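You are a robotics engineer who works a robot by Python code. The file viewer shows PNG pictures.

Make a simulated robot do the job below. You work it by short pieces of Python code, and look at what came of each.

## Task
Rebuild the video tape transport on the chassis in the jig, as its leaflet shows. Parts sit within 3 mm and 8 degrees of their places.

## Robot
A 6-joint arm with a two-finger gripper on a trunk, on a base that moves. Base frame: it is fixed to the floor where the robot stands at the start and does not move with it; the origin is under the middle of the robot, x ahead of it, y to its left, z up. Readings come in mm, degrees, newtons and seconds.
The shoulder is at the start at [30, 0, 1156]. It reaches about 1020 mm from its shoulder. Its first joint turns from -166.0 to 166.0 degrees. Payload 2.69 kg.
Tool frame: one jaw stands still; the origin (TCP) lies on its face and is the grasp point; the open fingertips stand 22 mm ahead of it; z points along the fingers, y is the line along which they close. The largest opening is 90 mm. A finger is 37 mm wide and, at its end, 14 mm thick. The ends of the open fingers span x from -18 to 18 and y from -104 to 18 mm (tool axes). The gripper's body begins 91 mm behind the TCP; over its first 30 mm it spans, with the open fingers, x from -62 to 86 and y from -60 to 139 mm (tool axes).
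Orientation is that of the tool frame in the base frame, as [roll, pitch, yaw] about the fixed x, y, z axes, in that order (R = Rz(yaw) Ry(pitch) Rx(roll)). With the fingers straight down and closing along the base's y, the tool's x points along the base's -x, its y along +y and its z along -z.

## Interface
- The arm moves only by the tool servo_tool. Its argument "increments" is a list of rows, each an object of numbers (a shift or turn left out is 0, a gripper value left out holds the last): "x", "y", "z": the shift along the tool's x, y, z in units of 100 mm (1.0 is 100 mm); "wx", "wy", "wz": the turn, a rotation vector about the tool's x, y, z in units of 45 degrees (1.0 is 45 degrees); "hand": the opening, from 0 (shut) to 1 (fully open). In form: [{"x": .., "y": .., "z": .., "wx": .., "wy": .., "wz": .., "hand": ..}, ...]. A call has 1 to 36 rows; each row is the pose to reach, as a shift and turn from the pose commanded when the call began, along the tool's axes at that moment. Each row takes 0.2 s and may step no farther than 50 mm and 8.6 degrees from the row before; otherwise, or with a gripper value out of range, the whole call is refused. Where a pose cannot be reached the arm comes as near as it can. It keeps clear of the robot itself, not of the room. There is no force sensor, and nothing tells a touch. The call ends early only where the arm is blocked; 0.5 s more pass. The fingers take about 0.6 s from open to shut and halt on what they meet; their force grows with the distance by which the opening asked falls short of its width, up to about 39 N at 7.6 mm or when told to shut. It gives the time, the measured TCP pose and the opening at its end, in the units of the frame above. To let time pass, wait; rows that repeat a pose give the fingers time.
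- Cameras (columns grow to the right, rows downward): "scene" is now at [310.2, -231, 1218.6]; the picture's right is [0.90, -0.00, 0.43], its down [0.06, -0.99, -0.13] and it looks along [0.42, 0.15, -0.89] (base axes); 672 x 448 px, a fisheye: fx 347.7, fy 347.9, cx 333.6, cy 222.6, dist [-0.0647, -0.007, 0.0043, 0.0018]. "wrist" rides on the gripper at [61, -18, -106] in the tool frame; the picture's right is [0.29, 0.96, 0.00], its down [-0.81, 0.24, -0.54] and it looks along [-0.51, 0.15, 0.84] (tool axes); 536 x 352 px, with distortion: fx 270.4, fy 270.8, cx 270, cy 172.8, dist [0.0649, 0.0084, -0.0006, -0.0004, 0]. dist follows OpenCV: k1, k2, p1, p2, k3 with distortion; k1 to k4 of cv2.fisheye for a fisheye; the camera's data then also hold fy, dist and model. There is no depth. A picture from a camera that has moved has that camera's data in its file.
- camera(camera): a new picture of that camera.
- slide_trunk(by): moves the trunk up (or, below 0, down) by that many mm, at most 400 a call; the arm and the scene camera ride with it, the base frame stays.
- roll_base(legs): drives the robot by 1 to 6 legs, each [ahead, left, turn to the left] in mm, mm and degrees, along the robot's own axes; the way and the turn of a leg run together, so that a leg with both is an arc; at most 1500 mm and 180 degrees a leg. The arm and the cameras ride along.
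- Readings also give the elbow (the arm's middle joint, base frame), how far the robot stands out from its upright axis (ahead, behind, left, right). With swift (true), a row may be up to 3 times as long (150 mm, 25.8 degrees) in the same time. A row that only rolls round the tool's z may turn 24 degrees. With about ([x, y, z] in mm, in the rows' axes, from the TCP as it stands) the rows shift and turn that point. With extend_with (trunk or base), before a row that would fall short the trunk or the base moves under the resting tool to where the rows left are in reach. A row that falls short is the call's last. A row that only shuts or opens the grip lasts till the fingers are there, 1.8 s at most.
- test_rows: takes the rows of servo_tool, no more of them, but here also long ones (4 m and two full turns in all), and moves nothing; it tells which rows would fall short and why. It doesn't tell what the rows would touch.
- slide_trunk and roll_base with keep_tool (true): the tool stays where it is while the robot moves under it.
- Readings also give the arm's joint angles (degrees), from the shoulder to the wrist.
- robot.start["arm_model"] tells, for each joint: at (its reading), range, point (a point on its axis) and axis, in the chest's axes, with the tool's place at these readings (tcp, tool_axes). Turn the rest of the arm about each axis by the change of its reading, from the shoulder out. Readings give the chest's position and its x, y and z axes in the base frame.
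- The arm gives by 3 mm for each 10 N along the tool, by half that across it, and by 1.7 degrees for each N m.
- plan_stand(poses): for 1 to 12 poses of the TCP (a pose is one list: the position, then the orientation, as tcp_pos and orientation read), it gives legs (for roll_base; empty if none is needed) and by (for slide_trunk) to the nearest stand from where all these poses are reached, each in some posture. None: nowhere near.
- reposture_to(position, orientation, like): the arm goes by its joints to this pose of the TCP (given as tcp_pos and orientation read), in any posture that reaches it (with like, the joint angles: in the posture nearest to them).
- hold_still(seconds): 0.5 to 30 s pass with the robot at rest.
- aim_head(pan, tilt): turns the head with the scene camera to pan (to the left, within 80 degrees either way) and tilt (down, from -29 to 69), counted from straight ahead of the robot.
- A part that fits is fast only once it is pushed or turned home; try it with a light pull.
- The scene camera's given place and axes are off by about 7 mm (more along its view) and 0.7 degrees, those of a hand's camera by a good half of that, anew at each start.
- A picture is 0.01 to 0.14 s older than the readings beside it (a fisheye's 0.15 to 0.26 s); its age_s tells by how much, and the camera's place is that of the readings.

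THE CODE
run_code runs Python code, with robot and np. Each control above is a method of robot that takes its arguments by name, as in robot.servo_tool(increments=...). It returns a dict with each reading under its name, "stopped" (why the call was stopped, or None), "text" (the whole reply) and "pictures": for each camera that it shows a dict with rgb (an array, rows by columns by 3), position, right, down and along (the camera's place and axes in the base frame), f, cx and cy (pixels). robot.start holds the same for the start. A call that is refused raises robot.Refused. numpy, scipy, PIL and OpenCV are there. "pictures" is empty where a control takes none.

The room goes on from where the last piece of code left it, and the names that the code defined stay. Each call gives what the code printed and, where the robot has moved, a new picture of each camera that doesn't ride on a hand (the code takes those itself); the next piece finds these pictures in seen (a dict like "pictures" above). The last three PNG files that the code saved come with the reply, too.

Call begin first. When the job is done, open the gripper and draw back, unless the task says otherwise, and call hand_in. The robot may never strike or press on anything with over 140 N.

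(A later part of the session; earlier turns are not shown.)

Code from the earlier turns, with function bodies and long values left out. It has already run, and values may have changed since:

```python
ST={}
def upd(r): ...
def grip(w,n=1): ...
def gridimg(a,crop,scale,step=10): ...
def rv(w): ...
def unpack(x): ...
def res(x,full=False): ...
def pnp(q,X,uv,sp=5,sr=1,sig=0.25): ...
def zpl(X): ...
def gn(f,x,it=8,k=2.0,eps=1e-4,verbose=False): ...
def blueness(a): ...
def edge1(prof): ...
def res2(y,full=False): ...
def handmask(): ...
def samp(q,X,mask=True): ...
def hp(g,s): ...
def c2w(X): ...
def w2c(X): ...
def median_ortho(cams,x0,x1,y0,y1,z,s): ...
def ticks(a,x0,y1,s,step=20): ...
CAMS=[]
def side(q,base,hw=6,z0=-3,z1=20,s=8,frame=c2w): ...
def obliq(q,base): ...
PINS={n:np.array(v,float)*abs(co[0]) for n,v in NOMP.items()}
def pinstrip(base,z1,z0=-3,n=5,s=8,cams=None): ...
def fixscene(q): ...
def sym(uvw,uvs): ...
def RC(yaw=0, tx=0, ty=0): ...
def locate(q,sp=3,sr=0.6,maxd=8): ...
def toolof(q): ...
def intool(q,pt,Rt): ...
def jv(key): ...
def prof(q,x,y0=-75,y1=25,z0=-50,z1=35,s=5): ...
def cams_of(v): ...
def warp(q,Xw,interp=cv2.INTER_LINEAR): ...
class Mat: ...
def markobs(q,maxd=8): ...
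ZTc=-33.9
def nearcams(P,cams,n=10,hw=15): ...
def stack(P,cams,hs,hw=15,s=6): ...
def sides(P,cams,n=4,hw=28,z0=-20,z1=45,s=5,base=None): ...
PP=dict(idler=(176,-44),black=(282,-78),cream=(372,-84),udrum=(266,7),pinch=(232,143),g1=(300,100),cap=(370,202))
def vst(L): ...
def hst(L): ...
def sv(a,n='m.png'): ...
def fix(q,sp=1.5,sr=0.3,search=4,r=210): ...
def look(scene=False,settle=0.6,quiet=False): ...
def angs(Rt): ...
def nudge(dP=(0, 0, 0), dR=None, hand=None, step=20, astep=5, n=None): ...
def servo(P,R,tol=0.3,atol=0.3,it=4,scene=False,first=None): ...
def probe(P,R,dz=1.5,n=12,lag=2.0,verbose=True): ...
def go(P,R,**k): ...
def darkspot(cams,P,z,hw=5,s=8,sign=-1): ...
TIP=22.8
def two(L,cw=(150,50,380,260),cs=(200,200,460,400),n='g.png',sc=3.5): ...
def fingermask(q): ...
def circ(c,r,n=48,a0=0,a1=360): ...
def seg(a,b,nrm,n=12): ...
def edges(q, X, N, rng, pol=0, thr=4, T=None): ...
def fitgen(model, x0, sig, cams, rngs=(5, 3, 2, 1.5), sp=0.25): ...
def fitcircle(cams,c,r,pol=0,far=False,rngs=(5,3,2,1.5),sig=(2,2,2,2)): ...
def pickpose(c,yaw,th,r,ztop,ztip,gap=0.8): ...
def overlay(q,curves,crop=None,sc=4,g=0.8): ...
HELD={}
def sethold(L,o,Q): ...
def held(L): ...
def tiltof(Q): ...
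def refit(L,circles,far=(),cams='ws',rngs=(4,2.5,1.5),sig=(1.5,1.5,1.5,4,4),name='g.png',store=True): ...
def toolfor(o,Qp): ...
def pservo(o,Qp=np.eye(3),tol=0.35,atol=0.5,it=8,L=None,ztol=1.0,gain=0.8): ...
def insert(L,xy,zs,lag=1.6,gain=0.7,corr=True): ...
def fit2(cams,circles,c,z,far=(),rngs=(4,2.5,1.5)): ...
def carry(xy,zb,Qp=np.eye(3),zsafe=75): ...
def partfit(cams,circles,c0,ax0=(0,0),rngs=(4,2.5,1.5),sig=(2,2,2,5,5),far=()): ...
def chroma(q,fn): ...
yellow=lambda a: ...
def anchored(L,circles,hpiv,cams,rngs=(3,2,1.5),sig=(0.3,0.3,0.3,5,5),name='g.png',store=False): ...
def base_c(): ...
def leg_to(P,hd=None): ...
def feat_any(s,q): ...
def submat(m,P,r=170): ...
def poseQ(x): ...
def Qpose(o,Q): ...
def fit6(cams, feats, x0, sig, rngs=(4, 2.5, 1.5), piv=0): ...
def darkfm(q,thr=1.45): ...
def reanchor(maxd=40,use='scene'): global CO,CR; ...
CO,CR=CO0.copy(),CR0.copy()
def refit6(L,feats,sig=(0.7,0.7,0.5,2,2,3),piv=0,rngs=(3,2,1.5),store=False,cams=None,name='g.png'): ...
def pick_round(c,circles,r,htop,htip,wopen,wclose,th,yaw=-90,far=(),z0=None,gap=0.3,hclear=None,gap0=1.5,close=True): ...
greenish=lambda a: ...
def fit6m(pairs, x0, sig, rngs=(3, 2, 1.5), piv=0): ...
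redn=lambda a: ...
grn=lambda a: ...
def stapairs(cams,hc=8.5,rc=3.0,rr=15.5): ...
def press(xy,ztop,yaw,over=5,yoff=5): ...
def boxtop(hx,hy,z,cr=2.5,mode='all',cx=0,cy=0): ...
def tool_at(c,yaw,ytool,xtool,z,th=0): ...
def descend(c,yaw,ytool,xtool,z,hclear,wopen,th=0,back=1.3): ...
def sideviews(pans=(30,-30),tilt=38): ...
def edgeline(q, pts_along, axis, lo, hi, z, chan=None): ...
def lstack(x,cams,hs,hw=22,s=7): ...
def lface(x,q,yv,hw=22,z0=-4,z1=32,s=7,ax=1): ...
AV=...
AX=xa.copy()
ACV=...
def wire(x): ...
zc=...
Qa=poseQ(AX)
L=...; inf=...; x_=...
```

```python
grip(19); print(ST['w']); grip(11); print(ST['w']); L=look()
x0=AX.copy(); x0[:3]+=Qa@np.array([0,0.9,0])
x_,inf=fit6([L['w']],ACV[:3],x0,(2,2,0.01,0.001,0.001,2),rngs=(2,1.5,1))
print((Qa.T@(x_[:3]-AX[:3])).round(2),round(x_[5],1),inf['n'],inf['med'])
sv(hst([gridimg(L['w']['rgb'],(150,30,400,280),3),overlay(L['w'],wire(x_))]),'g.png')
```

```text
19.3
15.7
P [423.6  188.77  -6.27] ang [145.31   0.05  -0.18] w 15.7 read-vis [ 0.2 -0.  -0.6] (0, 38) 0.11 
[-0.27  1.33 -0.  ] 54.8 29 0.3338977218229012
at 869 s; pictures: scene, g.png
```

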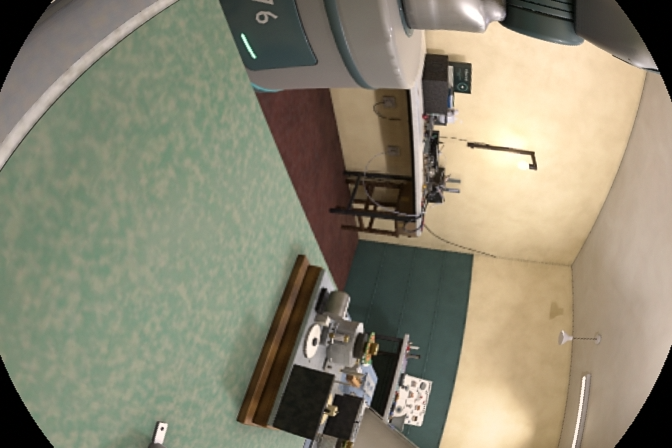

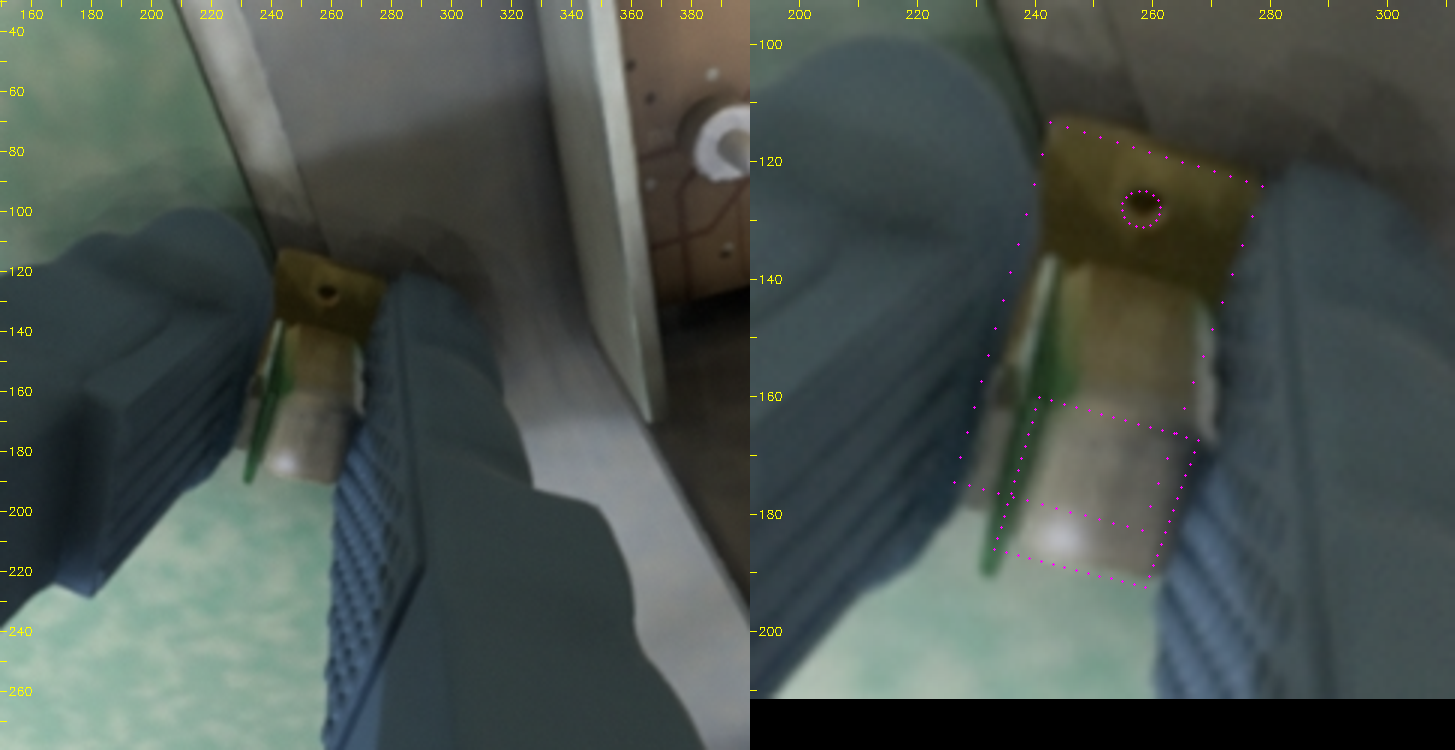

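```python
x_,inf=fit6([L['w']],ACV[:1],x0,(2,2,0.01,0.001,0.001,0.01),rngs=(2,1.5,1))
print((Qa.T@(x_[:3]-AX[:3])).round(2),round(x_[5],1),inf['n'],inf['med'])
sethold(L,x_[:3],poseQ(x_)); HELD['img']=L['w']['rgb']; print(HELD['o'],HELD['Q'].round(3))
nudge((0,0,12),step=4); L=look()
nudge((0,0,95),step=25); 
upd(robot.aim_head(pan=0,tilt=20)); L=look(True)
o,Q=held(L); xh=Qpose(o,Q)
sv(hst([overlay(L[k],wire(xh)) for k in 'ws']),'g.png')
```

```text
[-0.21  0.87 -0.  ] 55.2 18 0.14972124639606169
[-4.374 -7.726 27.643] [[ 1.     0.001 -0.003]
 [ 0.001 -1.    -0.001]
 [-0.003  0.001 -1.   ]]
P [423.23 188.65   5.5 ] ang [145.38   0.06  -0.28] w 15.7 read-vis [0.1 1.1 0.6] (0, 40) 0.1 
P [423.88 189.32 101.31] ang [145.36   0.08  -0.2 ] w 15.7 read-vis [ 0.9 -0.5  0.5] (0, 47) 0.1 ((0, 103), 0.09)
at 874 s; pictures: scene, g.png
```

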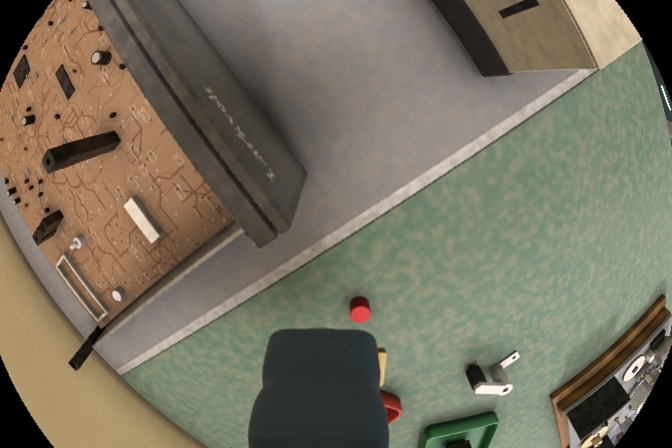

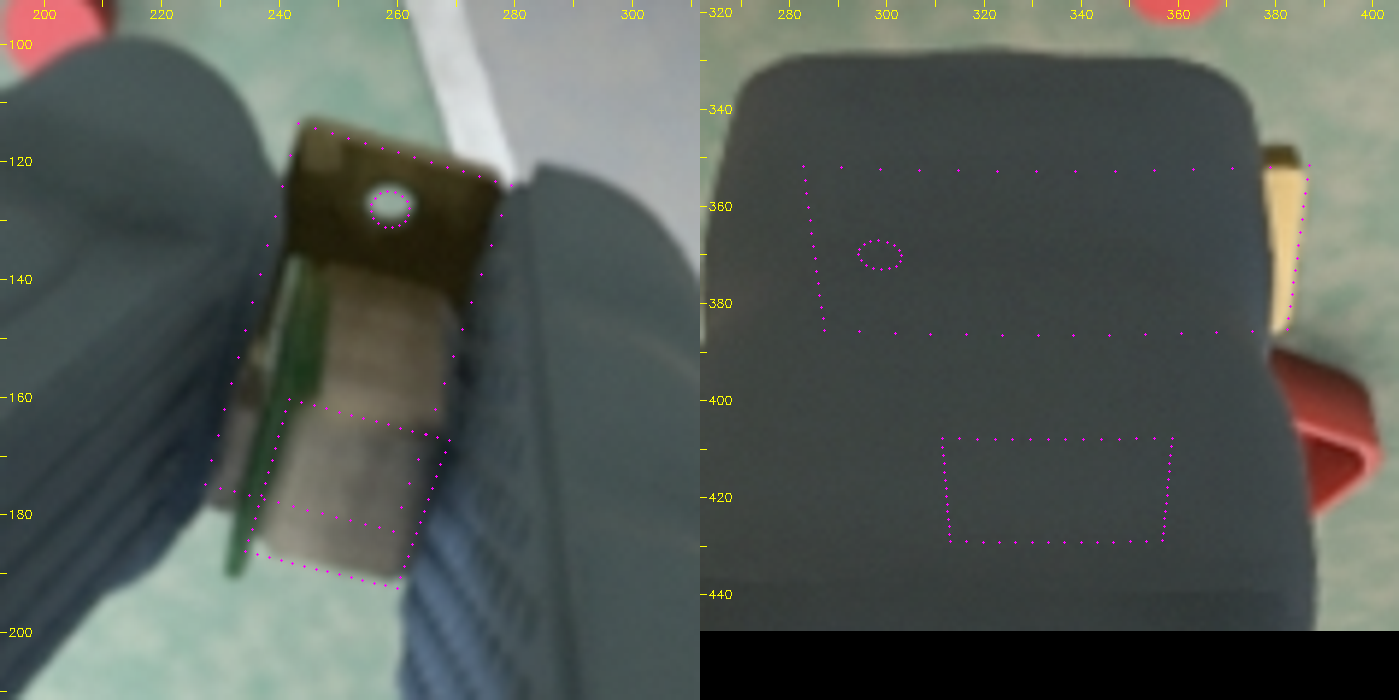

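```python
QA=rv([0,0,180]); axy=(PINS['ac1']+PINS['ac2'])/2; print(axy)
go(np.array([380,120,170.]),RC(100),step=40)
go(np.array([300,60,170.]),RC(10),step=40)
P,R=toolfor((*axy,85),QA); print(P,angs(R))
go(np.array([130,-20,170.]),RC(-50),step=40)
go(np.r_[P[:2],150],R,step=40)
print(ST['r']['joint angles'])
L=look(True)
sv(hst([L['w']['rgb'],L['s']['rgb']]),'g.png')
```

```text
[-76.235 -70.216]
[-80.706 -62.472 112.623] [-89.937   0.047  -0.185]
[-54.2, 25.3, 0.0, 103.3, 0.1, 51.6, 144.2]
P [-81.31 -61.57 148.93] ang [-90.03   0.15  -0.37] w 15.7 read-vis [1.1 1.1 0.4] (6, 17) 0.18 ((21, 4), 0.08)
at 884 s; pictures: scene, g.png
```

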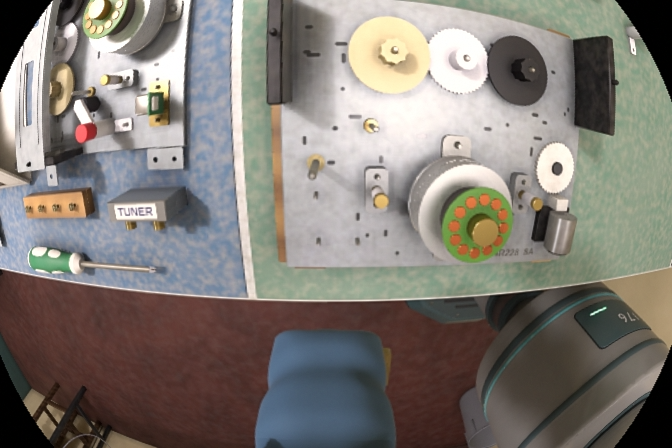

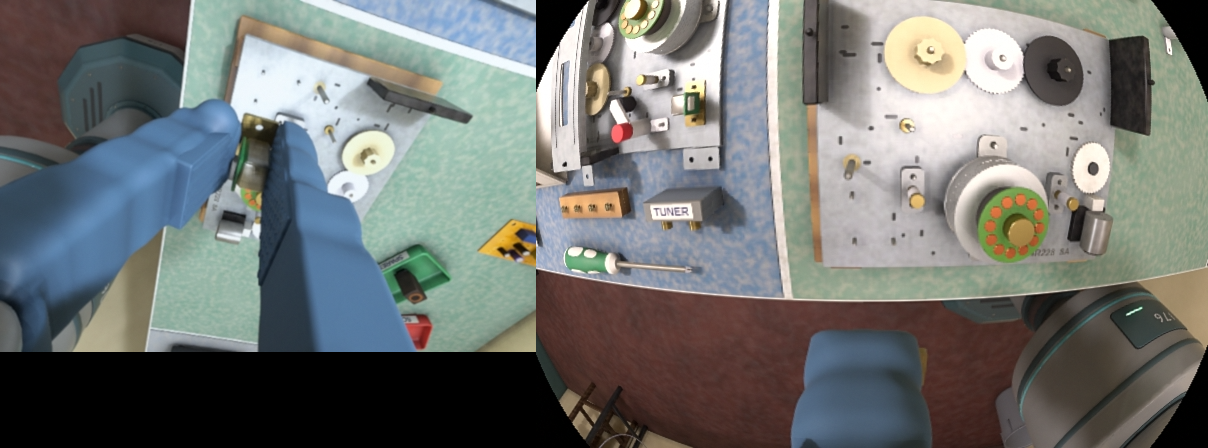

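```python
P,R=toolfor((*axy,45),QA); go(P,R,step=20)
L=pservo((*axy,42),QA,tol=0.6)
nudge((0,0,-28),step=7)
L=pservo((*axy,12),QA,tol=0.3)
L=look(True)
def pincurves(keys,h):
    return [c2w(np.r_[circ((*PINS[k],h),1.2,12)[0],circ((*PINS[k],0),1.5,12)[0]]) for k in keys]
o,Q=held(L); xh=Qpose(o,Q); print(xh)
sv(hst([overlay(L[k],wire(xh)+pincurves(['ac1','ac2'],8.5)) for k in 'ws']),'g.png')
```

```text
e [0.64 0.22 1.41] a 0.32 (5, 5) 0.1 15.7
  e [-1.17  0.1  -0.08] a 0.19 (5, 4) 0.09 15.7
  e [-0.2   0.03  0.4 ] a 0.29 (5, 4) 0.12 15.7
  e [1.4  0.57 2.8 ] a 0.27 (5, 5) 0.16 15.7
  e [-0.55 -0.64  0.29] a 0.21 (6, 4) 0.08 15.7
  e [-0.41 -0.76 -0.2 ] a 0.22 (6, 5) 0.11 15.7
  e [-0.08  0.22 -0.31] a 0.25 (5, 5) 0.22 15.7
P [-80.89 -62.14  39.26] ang [-90.     0.23  -0.35] w 15.7 read-vis [0.8 0.2 0.7] (5, 5) 0.22 ((18, 0), 0.11)
[-76.353 -69.978  11.67   -0.18   -0.162 179.939]
at 894 s; pictures: scene, g.png
```

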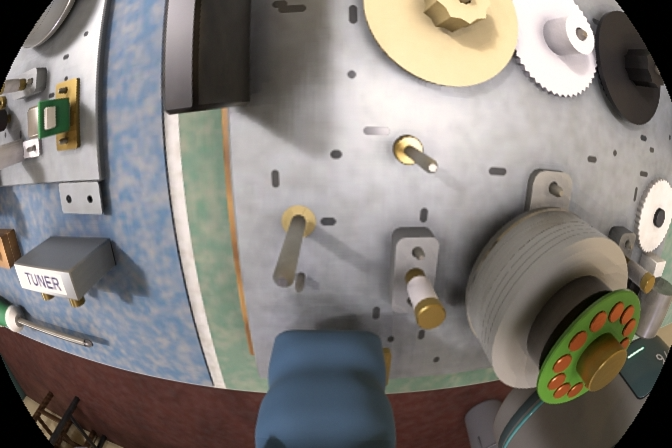

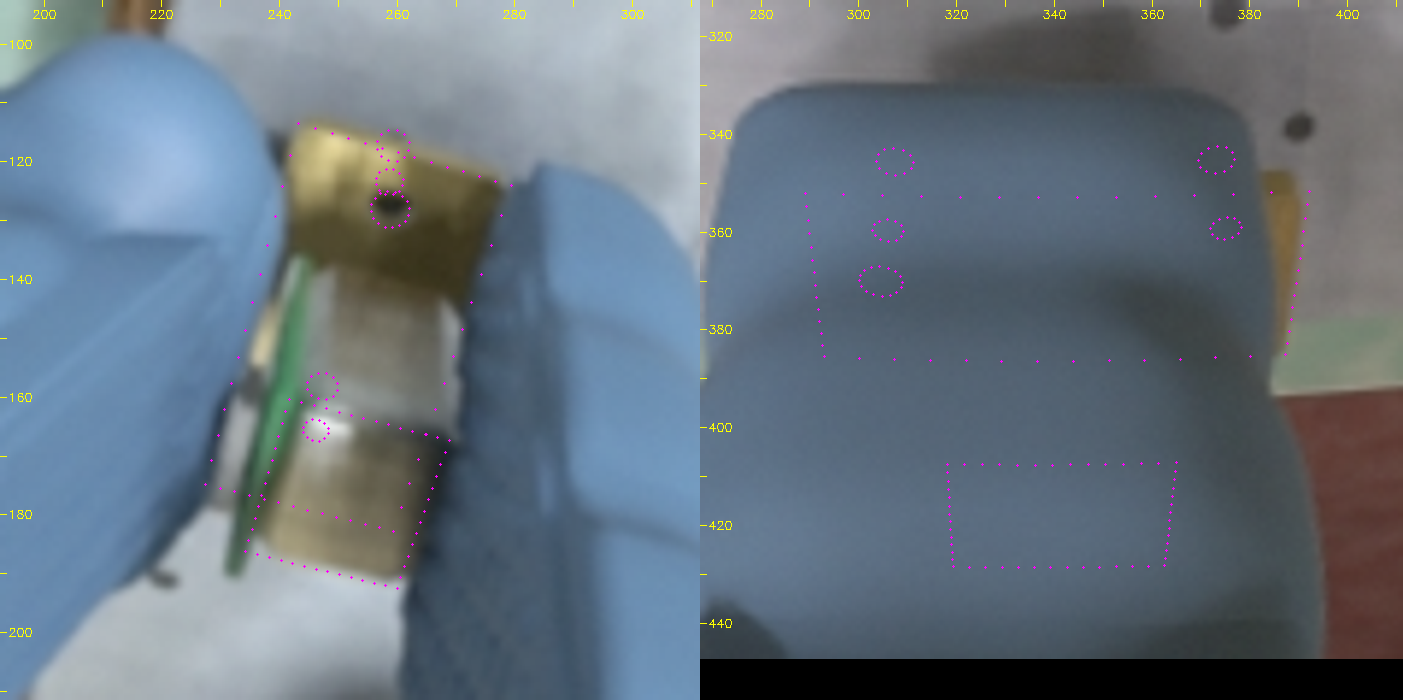

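```python
L,ims=insert(L,axy,[9.5,7.5,5.5,3.5,1.5,0,-1])
L=look(True)
o,Q=held(L); xh=Qpose(o,Q); print(xh)
sv(hst([overlay(L[k],wire(xh)+pincurves(['ac1','ac2'],8.5)) for k in 'ws']),'g.png')
sv(hst([gridimg(a,(215,95,300,200),3) for a in ims]),'a.png')
```

```text
cmd z 9.5 part [-0.07 -0.01 10.19] ang [-90.02   0.18  -0.35] 15.7 (7, 5)
cmd z 7.5 part [-0.63 -0.07  7.58] ang [-89.97   0.21  -0.37] 15.7 (7, 4)
cmd z 5.5 part [-0.14  0.69  4.85] ang [-90.     0.25  -0.39] 15.7 (7, 4)
cmd z 3.5 part [-0.02  0.51  3.3 ] ang [-89.96   0.18  -0.32] 15.7 (7, 3)
cmd z 1.5 part [ 0.5  -0.03  1.35] ang [-89.94   0.16  -0.31] 15.7 (7, 3)
cmd z 0 part [-0.1  -0.11 -0.16] ang [-89.94   0.2   -0.34] 15.7 (6, 3)
cmd z -1 part [-0.11 -0.22 -0.71] ang [-89.98   0.19  -0.29] 15.7 (6, 3)
P [-80.83 -62.64  26.89] ang [-89.97   0.18  -0.26] w 15.7 read-vis [ 0.8 -0.2  1. ] (6, 3) 0.16 ((15, 0), 0.12)
[-76.324 -70.447  -0.705  -0.133  -0.073 179.966]
at 902 s; pictures: scene, g.png, a.png
```

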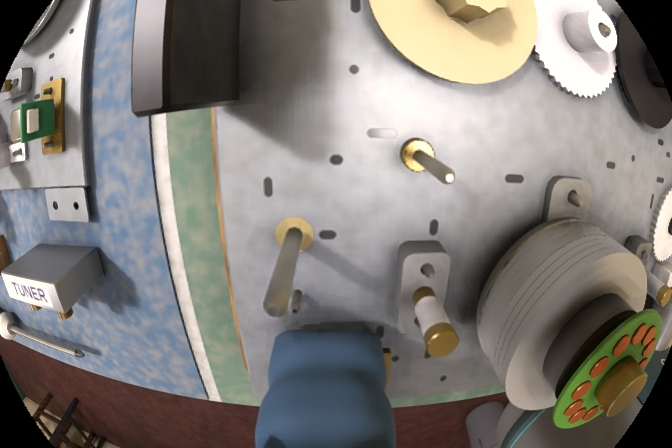

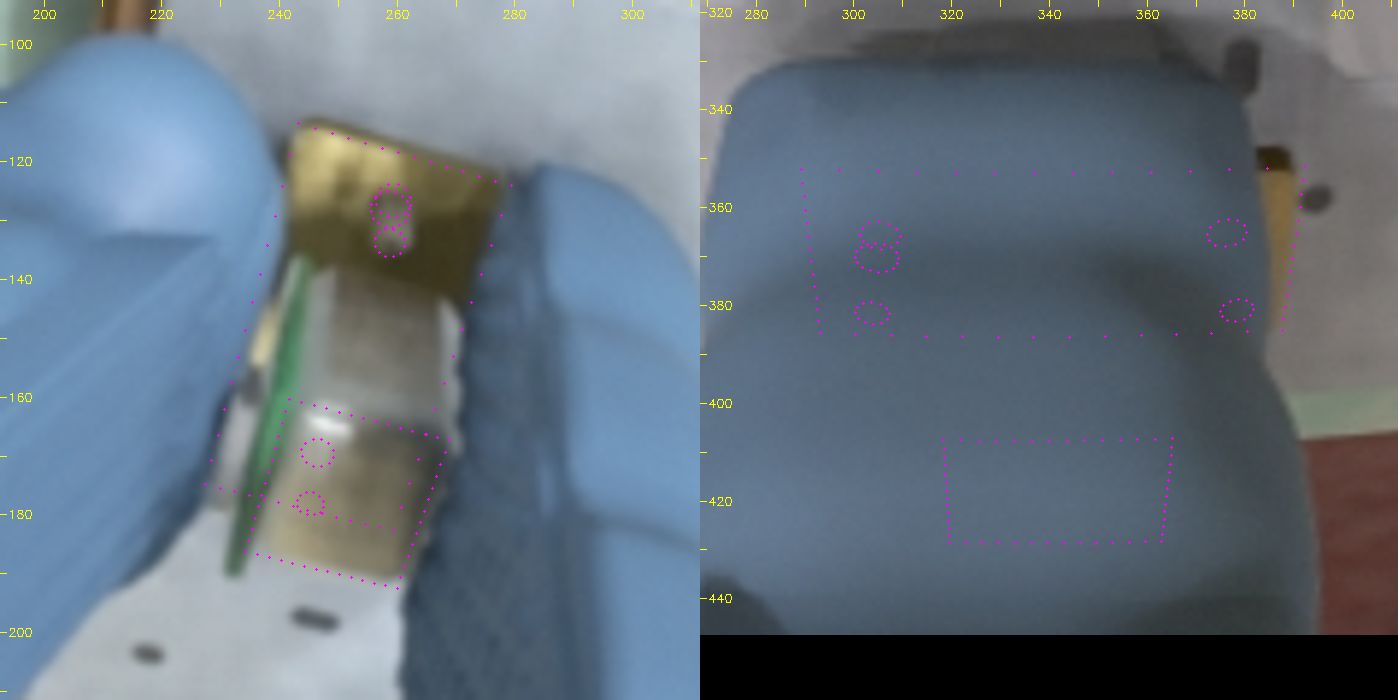

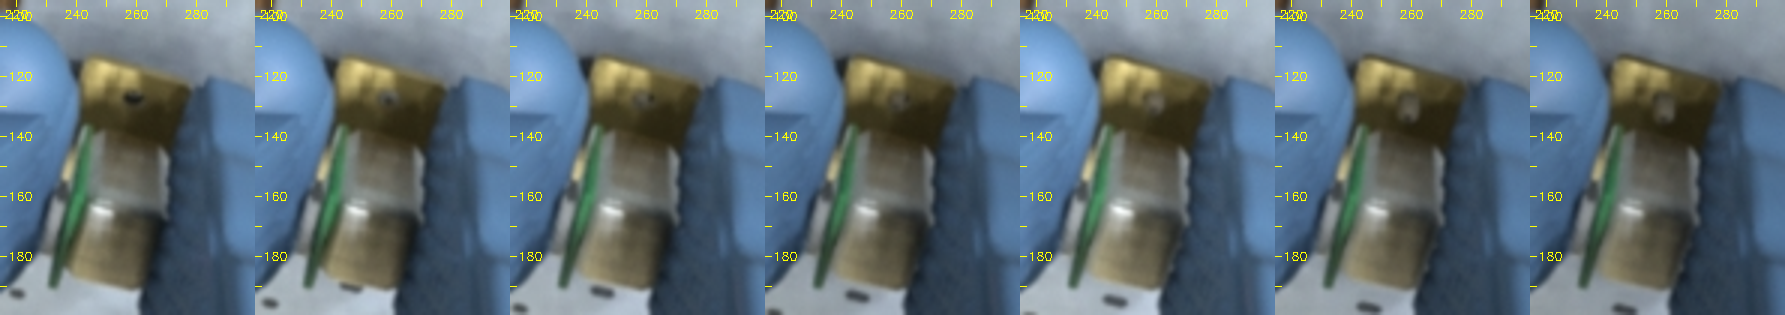

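```python
L,ims=insert(L,axy,[-2.2],corr=False)
nudge((0,0,1.2)); grip(24); nudge((0,2.5,1),step=2); L=look()
nudge((0,0,45),step=10); L=look(True); V8=[L['w'],L['s']]
nudge((0,-30,30),step=20); L=look(True); V8+=[L['w'],L['s']]
nudge((40,-30,0),step=20); L=look(True); V8+=[L['w'],L['s']]
xd=np.r_[axy,0,0,0,180]
sv(hst([overlay(q,wire(xd)) for q in V8[2:]]),'g.png')
```

```text
cmd z -2.2 part [-0.06 -0.23 -0.77] ang [-89.98   0.16  -0.29] 15.7 (7, 3)
P [-80.71 -60.87  27.23] ang [-89.99  -0.26  -0.37] w 23.8 read-vis [ 0.8 -0.7  0.7] (6, 5) 0.08 
P [-81.09 -61.17  72.19] ang [-90.    -0.32  -0.37] w 23.8 read-vis [-0.2  0.6  0.3] (8, 10) 0.19 ((21, 0), 0.08)
P [-80.87 -89.49 102.57] ang [-90.01  -0.2   -0.35] w 23.8 read-vis [0.9 0.2 0.1] (8, 9) 0.12 ((18, 7), 0.1)
P [ -39.93 -121.41  103.56] ang [-90.02  -0.21  -0.27] w 23.8 read-vis [0.8 1.3 0.3] (14, 19) 0.13 ((18, 16), 0.11)
at 910 s; pictures: scene
```

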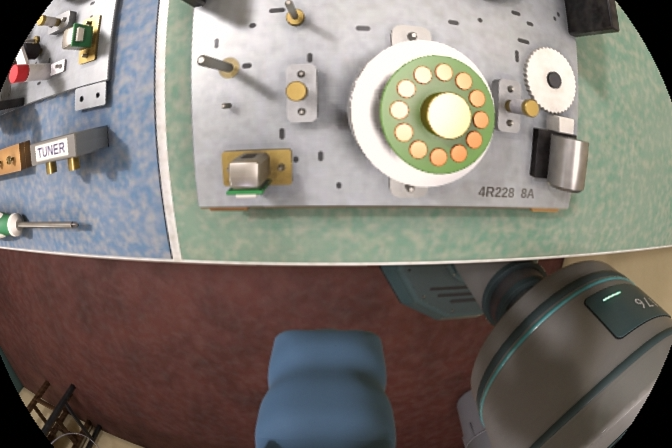

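```python
sv(hst([overlay(q,wire(xd)) for q in (V8[3],V8[5])]),'g.png')
x_,inf=fit6([V8[3],V8[5],V8[2]],boxtop(18,9,3,2.5,'far'),xd,(1,1,1,1,1,2),rngs=(2,1.5,1)); print(x_.round(2),inf['n'],inf['med'])
pc=nearcams(PP['pinch'],CAMS+AV,12,30); print(len(pc))
xp=np.r_[PP['pinch'],ZTc,0,0,0]
sv(lstack(xp,pc,[3,22,30],hw=36,s=7),'a.png')
```

```text
[-76.51 -71.03  -0.92   1.28   2.52 181.3 ] 79 0.22935037332499436
12
at 910 s; pictures: g.png, a.png
```

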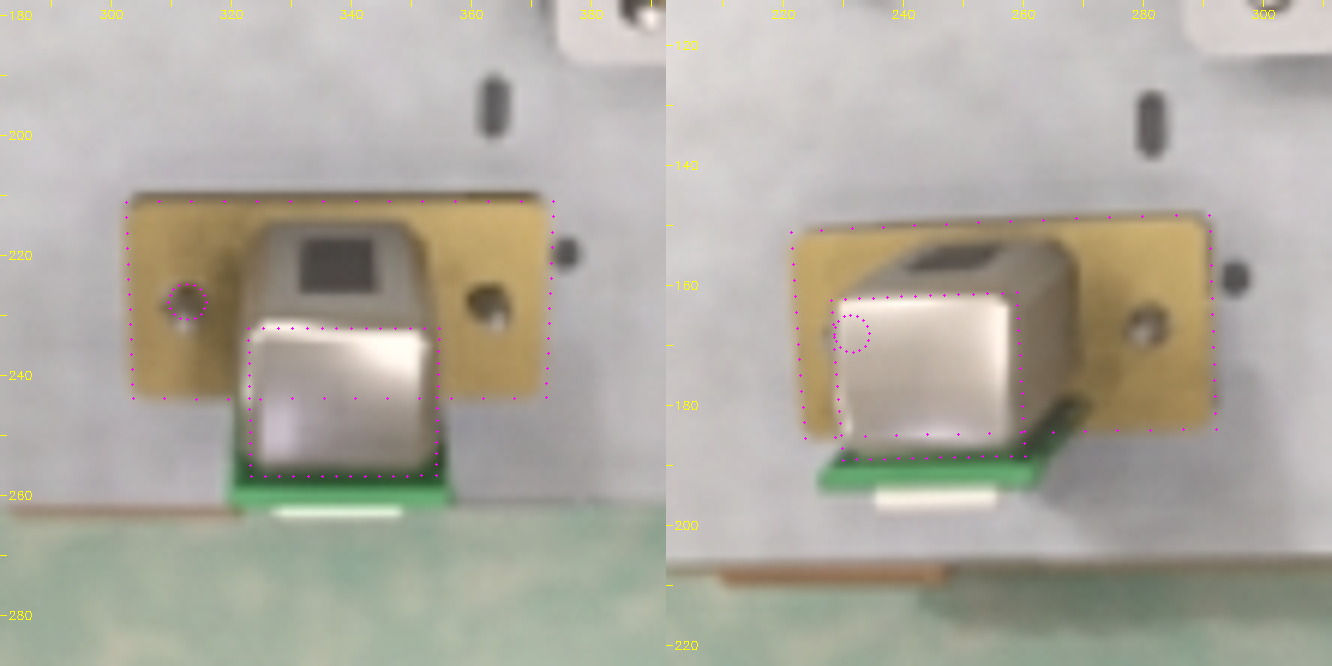

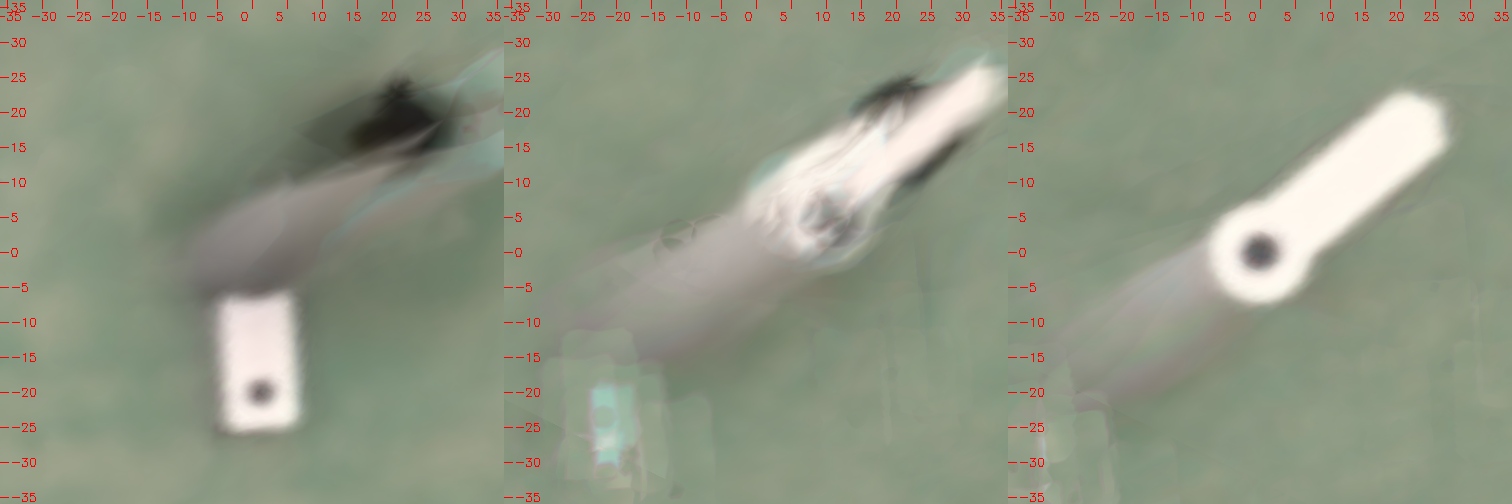

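```python
PAF=[('c',(0,0,30),2.6,'all',1),('c',(0,-20.06,3),1.8,'all',1)]
xp,inf=fit6(pc,PAF,np.r_[PP['pinch'],ZTc,0,0,3.5],(2,2,0.01,0.001,0.001,5),rngs=(2,1.5,1)); print(xp.round(2),inf['n'],inf['med'])
xq=xp.copy(); xq[5]+=35.1
sv(lstack(xq,pc,[3,30],hw=40,s=9),'a.png')
sv(hst([overlay(q,[c2w(np.array([[xp[0]+dx,xp[1]+dy,ZTc+15] for dx in(-15,30) for dy in(-25,25)]))]) for q in pc[:3]]),'b.png')
```

```text
[232.35 141.74 -33.84  -0.    -0.     3.54] 720 0.15888248120881127
at 910 s; pictures: a.png, b.png
```

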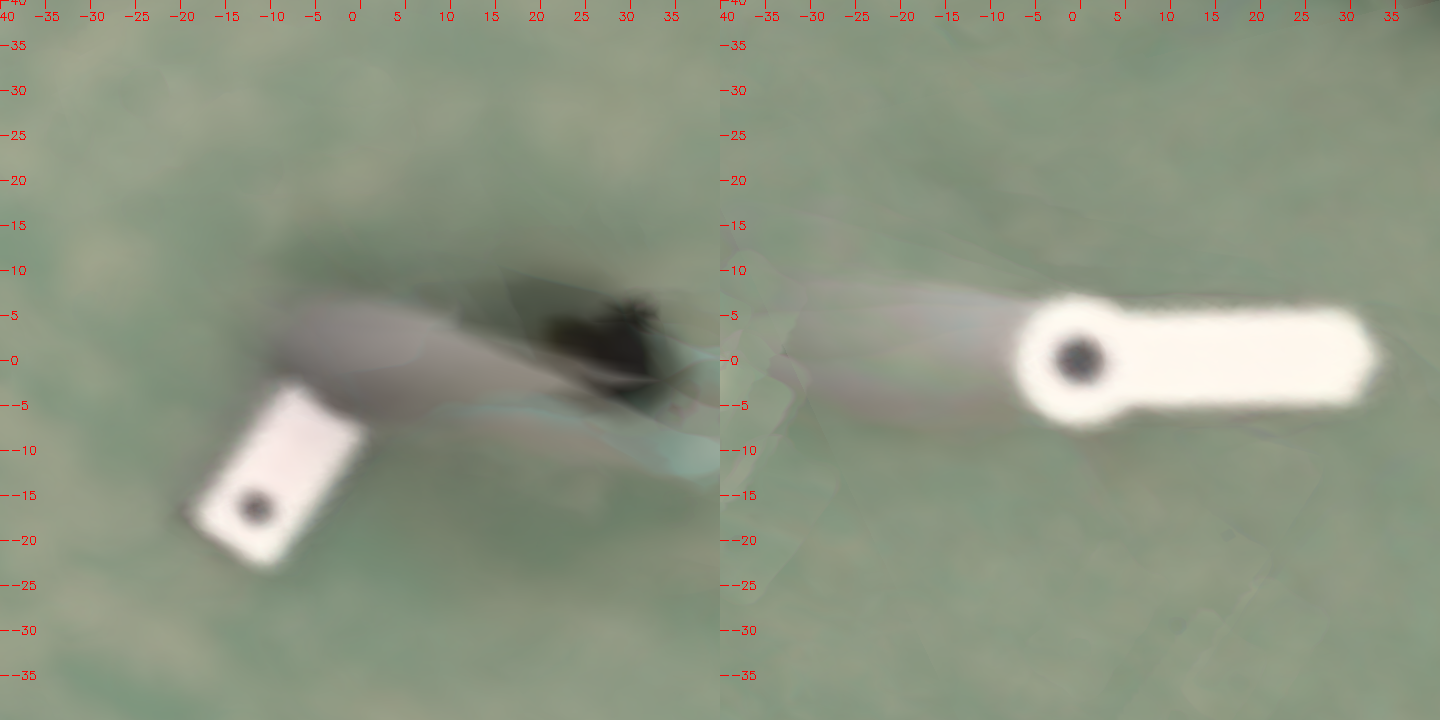

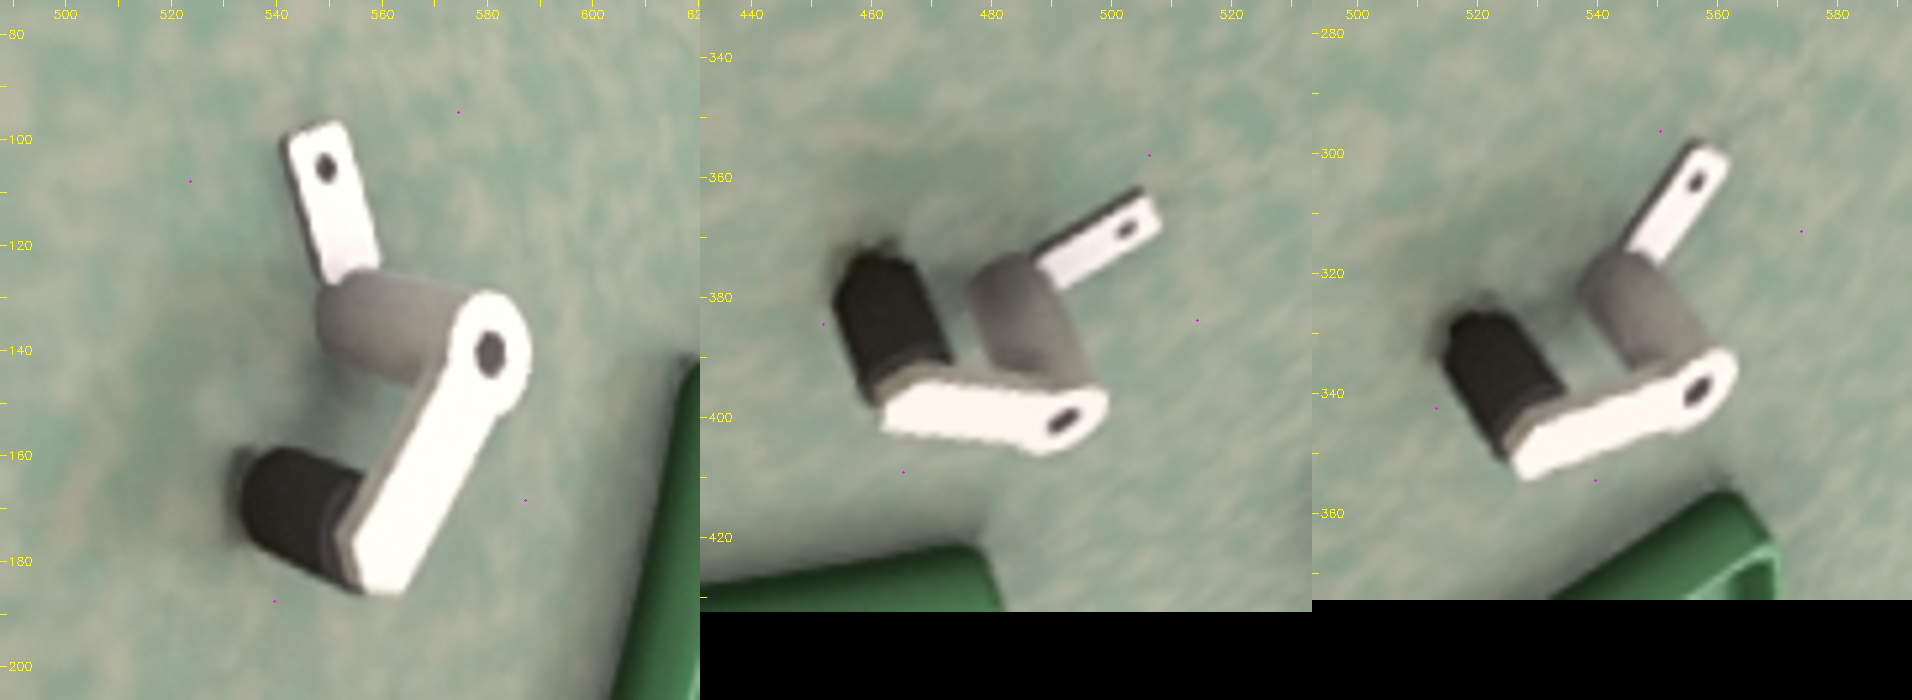

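```python
a_=np.radians(35.6); tA=np.array([np.cos(a_),np.sin(a_),0]); nA=np.array([-np.sin(a_),np.cos(a_),0]); zA=np.array([0,0,30.])
PAT=[('c',(0,0,30),2.6,'all',1),('s',tA*8+nA*5.1+zA,tA*28+nA*5.1+zA,nA,'far'),('s',tA*8-nA*5.1+zA,tA*28-nA*5.1+zA,-nA,'far')]
def wireP(x):
    Q=poseQ(x); C=[circ((0,0,30),2.6,14)[0],circ((0,0,30),7,30)[0],circ((0,0,0),7,30)[0],circ((0,-20.06,3),1.8,12)[0],np.linspace(tA*6+nA*5.1+zA,tA*30+nA*5.1+zA,14),np.linspace(tA*6-nA*5.1+zA,tA*30-nA*5.1+zA,14),np.linspace((5,-6,3),(5,-25,3),10),np.linspace((-5,-6,3),(-5,-25,3),10)]
    return [c2w(c@Q.T+x[:3]) for c in C]
PY=xp[5]+35.6-90
nudge((0,0,40),step=30)
P,R=tool_at(xp[:2],PY,-10,-5,ZTc+6+TIP); print(P,PY)
go(np.r_[P[:2],140],R); grip(23)
go(P+[0,0,55],R)
L=servo(P+[0,0,32],R,0.6,0.4,4,True)
x_,inf=fit6([L['w']],PAT,xp,(2,2,0.01,0.001,0.001,3),rngs=(2,1.5,1)); print(x_.round(2),inf['n'],inf['med'])
sv(hst([gridimg(L['w']['rgb'],(150,30,400,280),3),overlay(L['w'],wireP(xp))]),'g.png')
```

```text
[222.163 146.338  -5.1  ] -50.86197578667003
servo 2 err [ 0.11  0.14 -0.28] ang [-50.85  -0.07   0.13] (0, 87) 0.19
[232.41 141.62 -33.84  -0.    -0.     3.76] 62 0.17958869035463862
at 918 s; pictures: scene, g.png
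```

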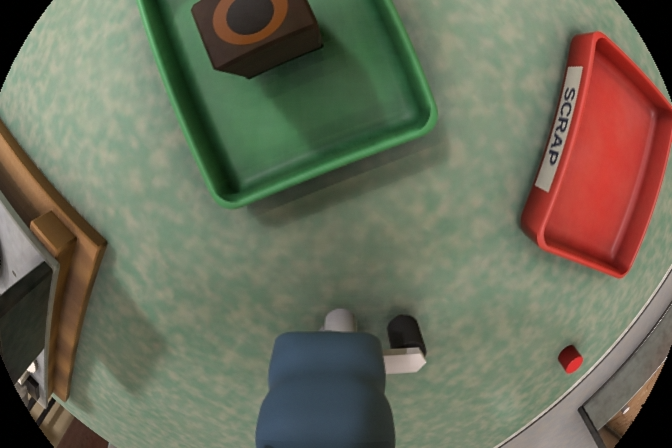

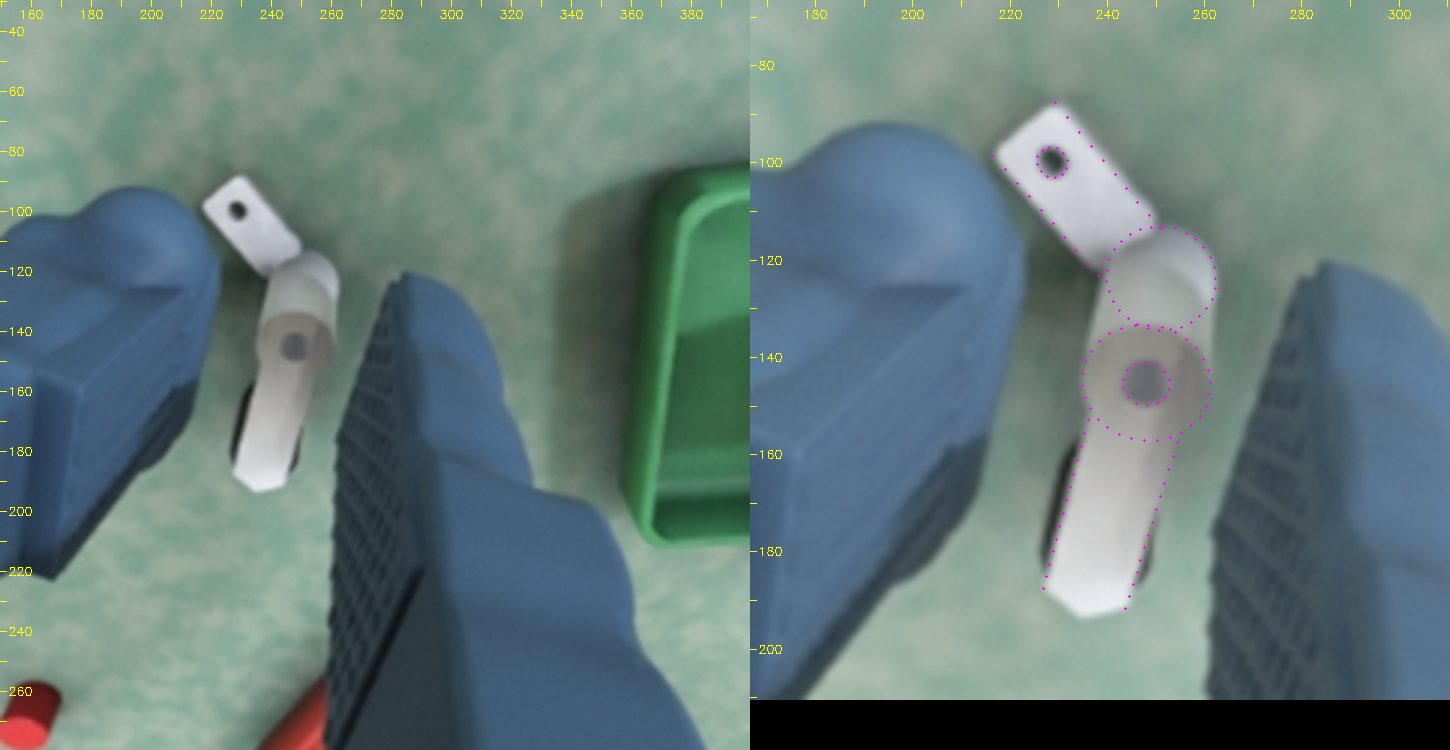

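```python
print('scene cam at',w2c(L['s']['position']))
zc=L['P'][2]; R0=CR.T@R
for h in [31,25,15,7]:
    z=ZTc+h+TIP
    nudge((0,0,z-zc),step=4); zc=z; L=look(quiet=True)
    loc=R0.T@(xp[:3]-L['P'])
    print(h,'part in tool',loc.round(2),'tip h',round(loc[2]-TIP,2),L['w']['n'],L['w']['e'])
    if loc[2]-TIP-h>1.5: raise RuntimeError('lag')
for yt in [-8.2,-7.0]:
    P,R=tool_at(xp[:2],PY,yt,-5,ZTc+6+TIP)
    nudge(P-L['P'],step=2); L=look(quiet=True)
    x_,inf=fit6([L['w']],PAT,xp,(2,2,0.01,0.001,0.001,3),rngs=(2,1.5,1))
    print((R0.T@(xp[:3]-L['P'])).round(2),'shift',(R0.T@(x_[:3]-xp[:3])).round(2),x_[5].round(2))
sv(hst([gridimg(L['w']['rgb'],(150,30,400,280),3),overlay(L['w'],wireP(xp))]),'g.png')
```

```text
scene cam at [172.343 212.665  93.032]
31 part in tool [-4.72 -9.94 54.78] tip h 31.98 (0, 86) 0.2
25 part in tool [-4.64 -8.89 49.09] tip h 26.29 (0, 78) 0.16
15 part in tool [-4.13 -9.25 38.8 ] tip h 16.0 (0, 69) 0.18
7 part in tool [-4.1  -9.53 30.39] tip h 7.59 (0, 65) 0.22
[-4.97 -8.41 28.7 ] shift [ 0.12 -0.04 -0.  ] 3.83
[-4.87 -7.08 29.27] shift [ 0.11 -0.04 -0.  ] 3.72
at 927 s; pictures: scene, g.png
```

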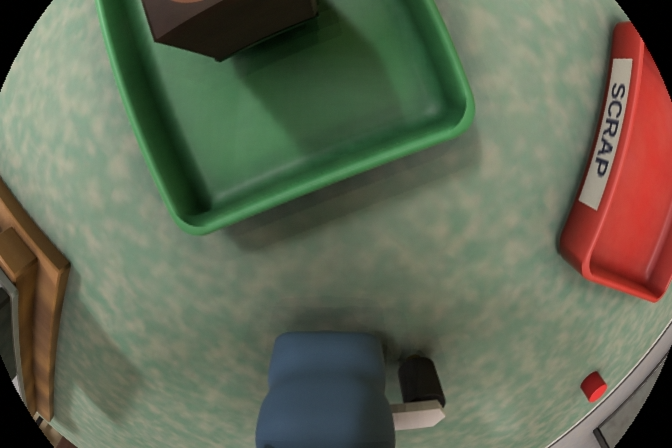

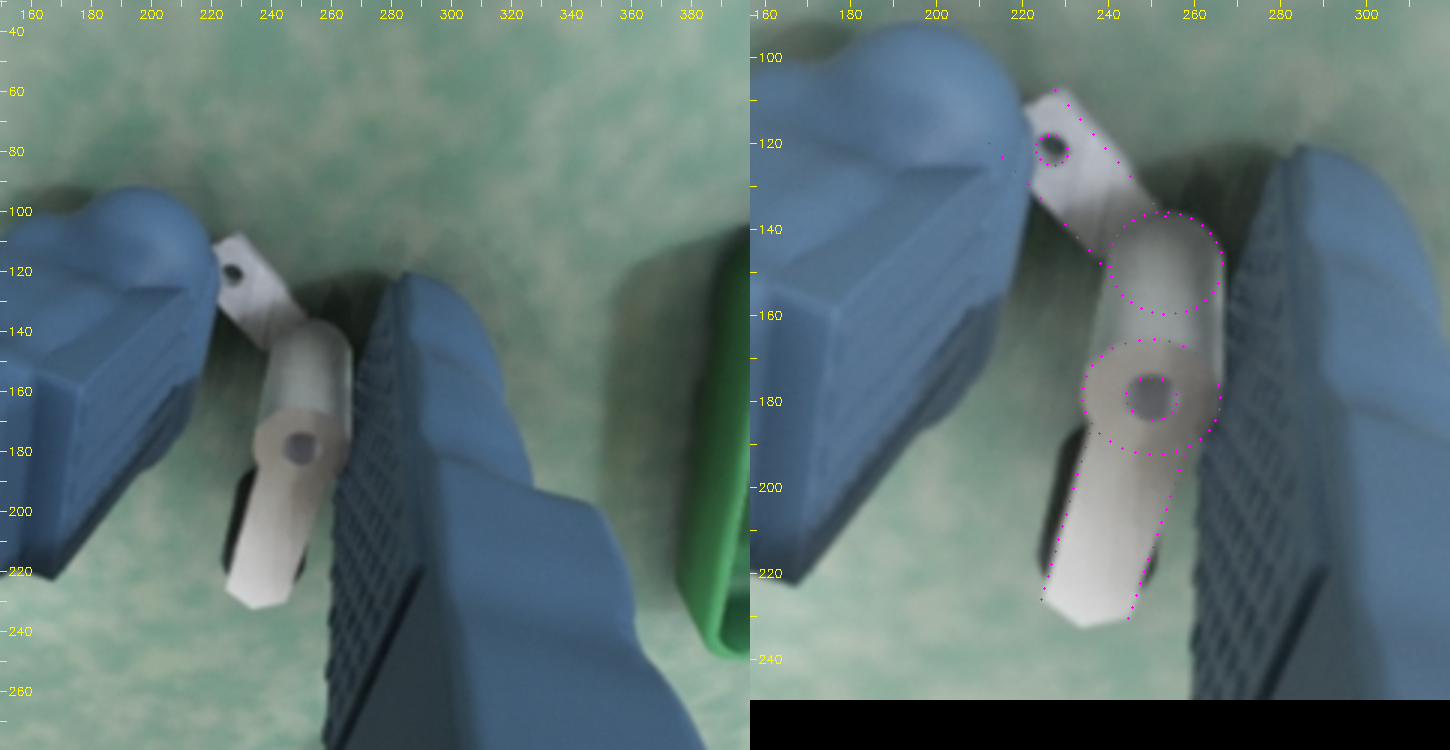

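```python
grip(17); grip(8); L=look(True)
x_,inf=fit6([L['w']],PAT,xp,(2,2,0.01,0.001,0.001,3),rngs=(2,1.5,1))
print('shift',(R0.T@(x_[:3]-xp[:3])).round(2),x_[5].round(2),inf['n'],inf['med'])
sethold(L,x_[:3],poseQ(x_)); HELD['img']=L['w']['rgb']; print(HELD['o'],HELD['Q'].round(3))
A=[overlay(L['w'],wireP(x_))]
nudge((0,0,12),step=4); L=look()
nudge((0,0,40),step=15); L=look(True)
o,Q=held(L); xh=Qpose(o,Q)
sv(hst(A+[overlay(L[k],wireP(xh)) for k in 'w']),'g.png')
sv(overlay(L['s'],wireP(xh),(250,280,480,448),4),'a.png')
```

```text
P [223.7  143.78  -4.92] ang [-51.05   0.25   0.18] w 12.3 read-vis [ 0.4 -1.1  0.8] (0, 65) 0.24 ((0, 95), 0.13)
shift [-0.55  0.92 -0.  ] 2.4 40 0.22872591846752116
[-6.094 -5.983 28.924] [[-0.803 -0.596  0.003]
 [-0.596  0.803 -0.004]
 [ 0.    -0.005 -1.   ]]
P [223.65 142.69   7.1 ] ang [-51.05   0.24   0.16] w 12.3 read-vis [ 1.1  0.5 -0. ] (0, 69) 0.2 
P [224.52 142.12  47.42] ang [-51.06   0.19   0.17] w 12.3 read-vis [ 0.4 -0.6  1.6] (0, 95) 0.15 ((0, 129), 0.13)
at 932 s; pictures: scene, g.png, a.png
```

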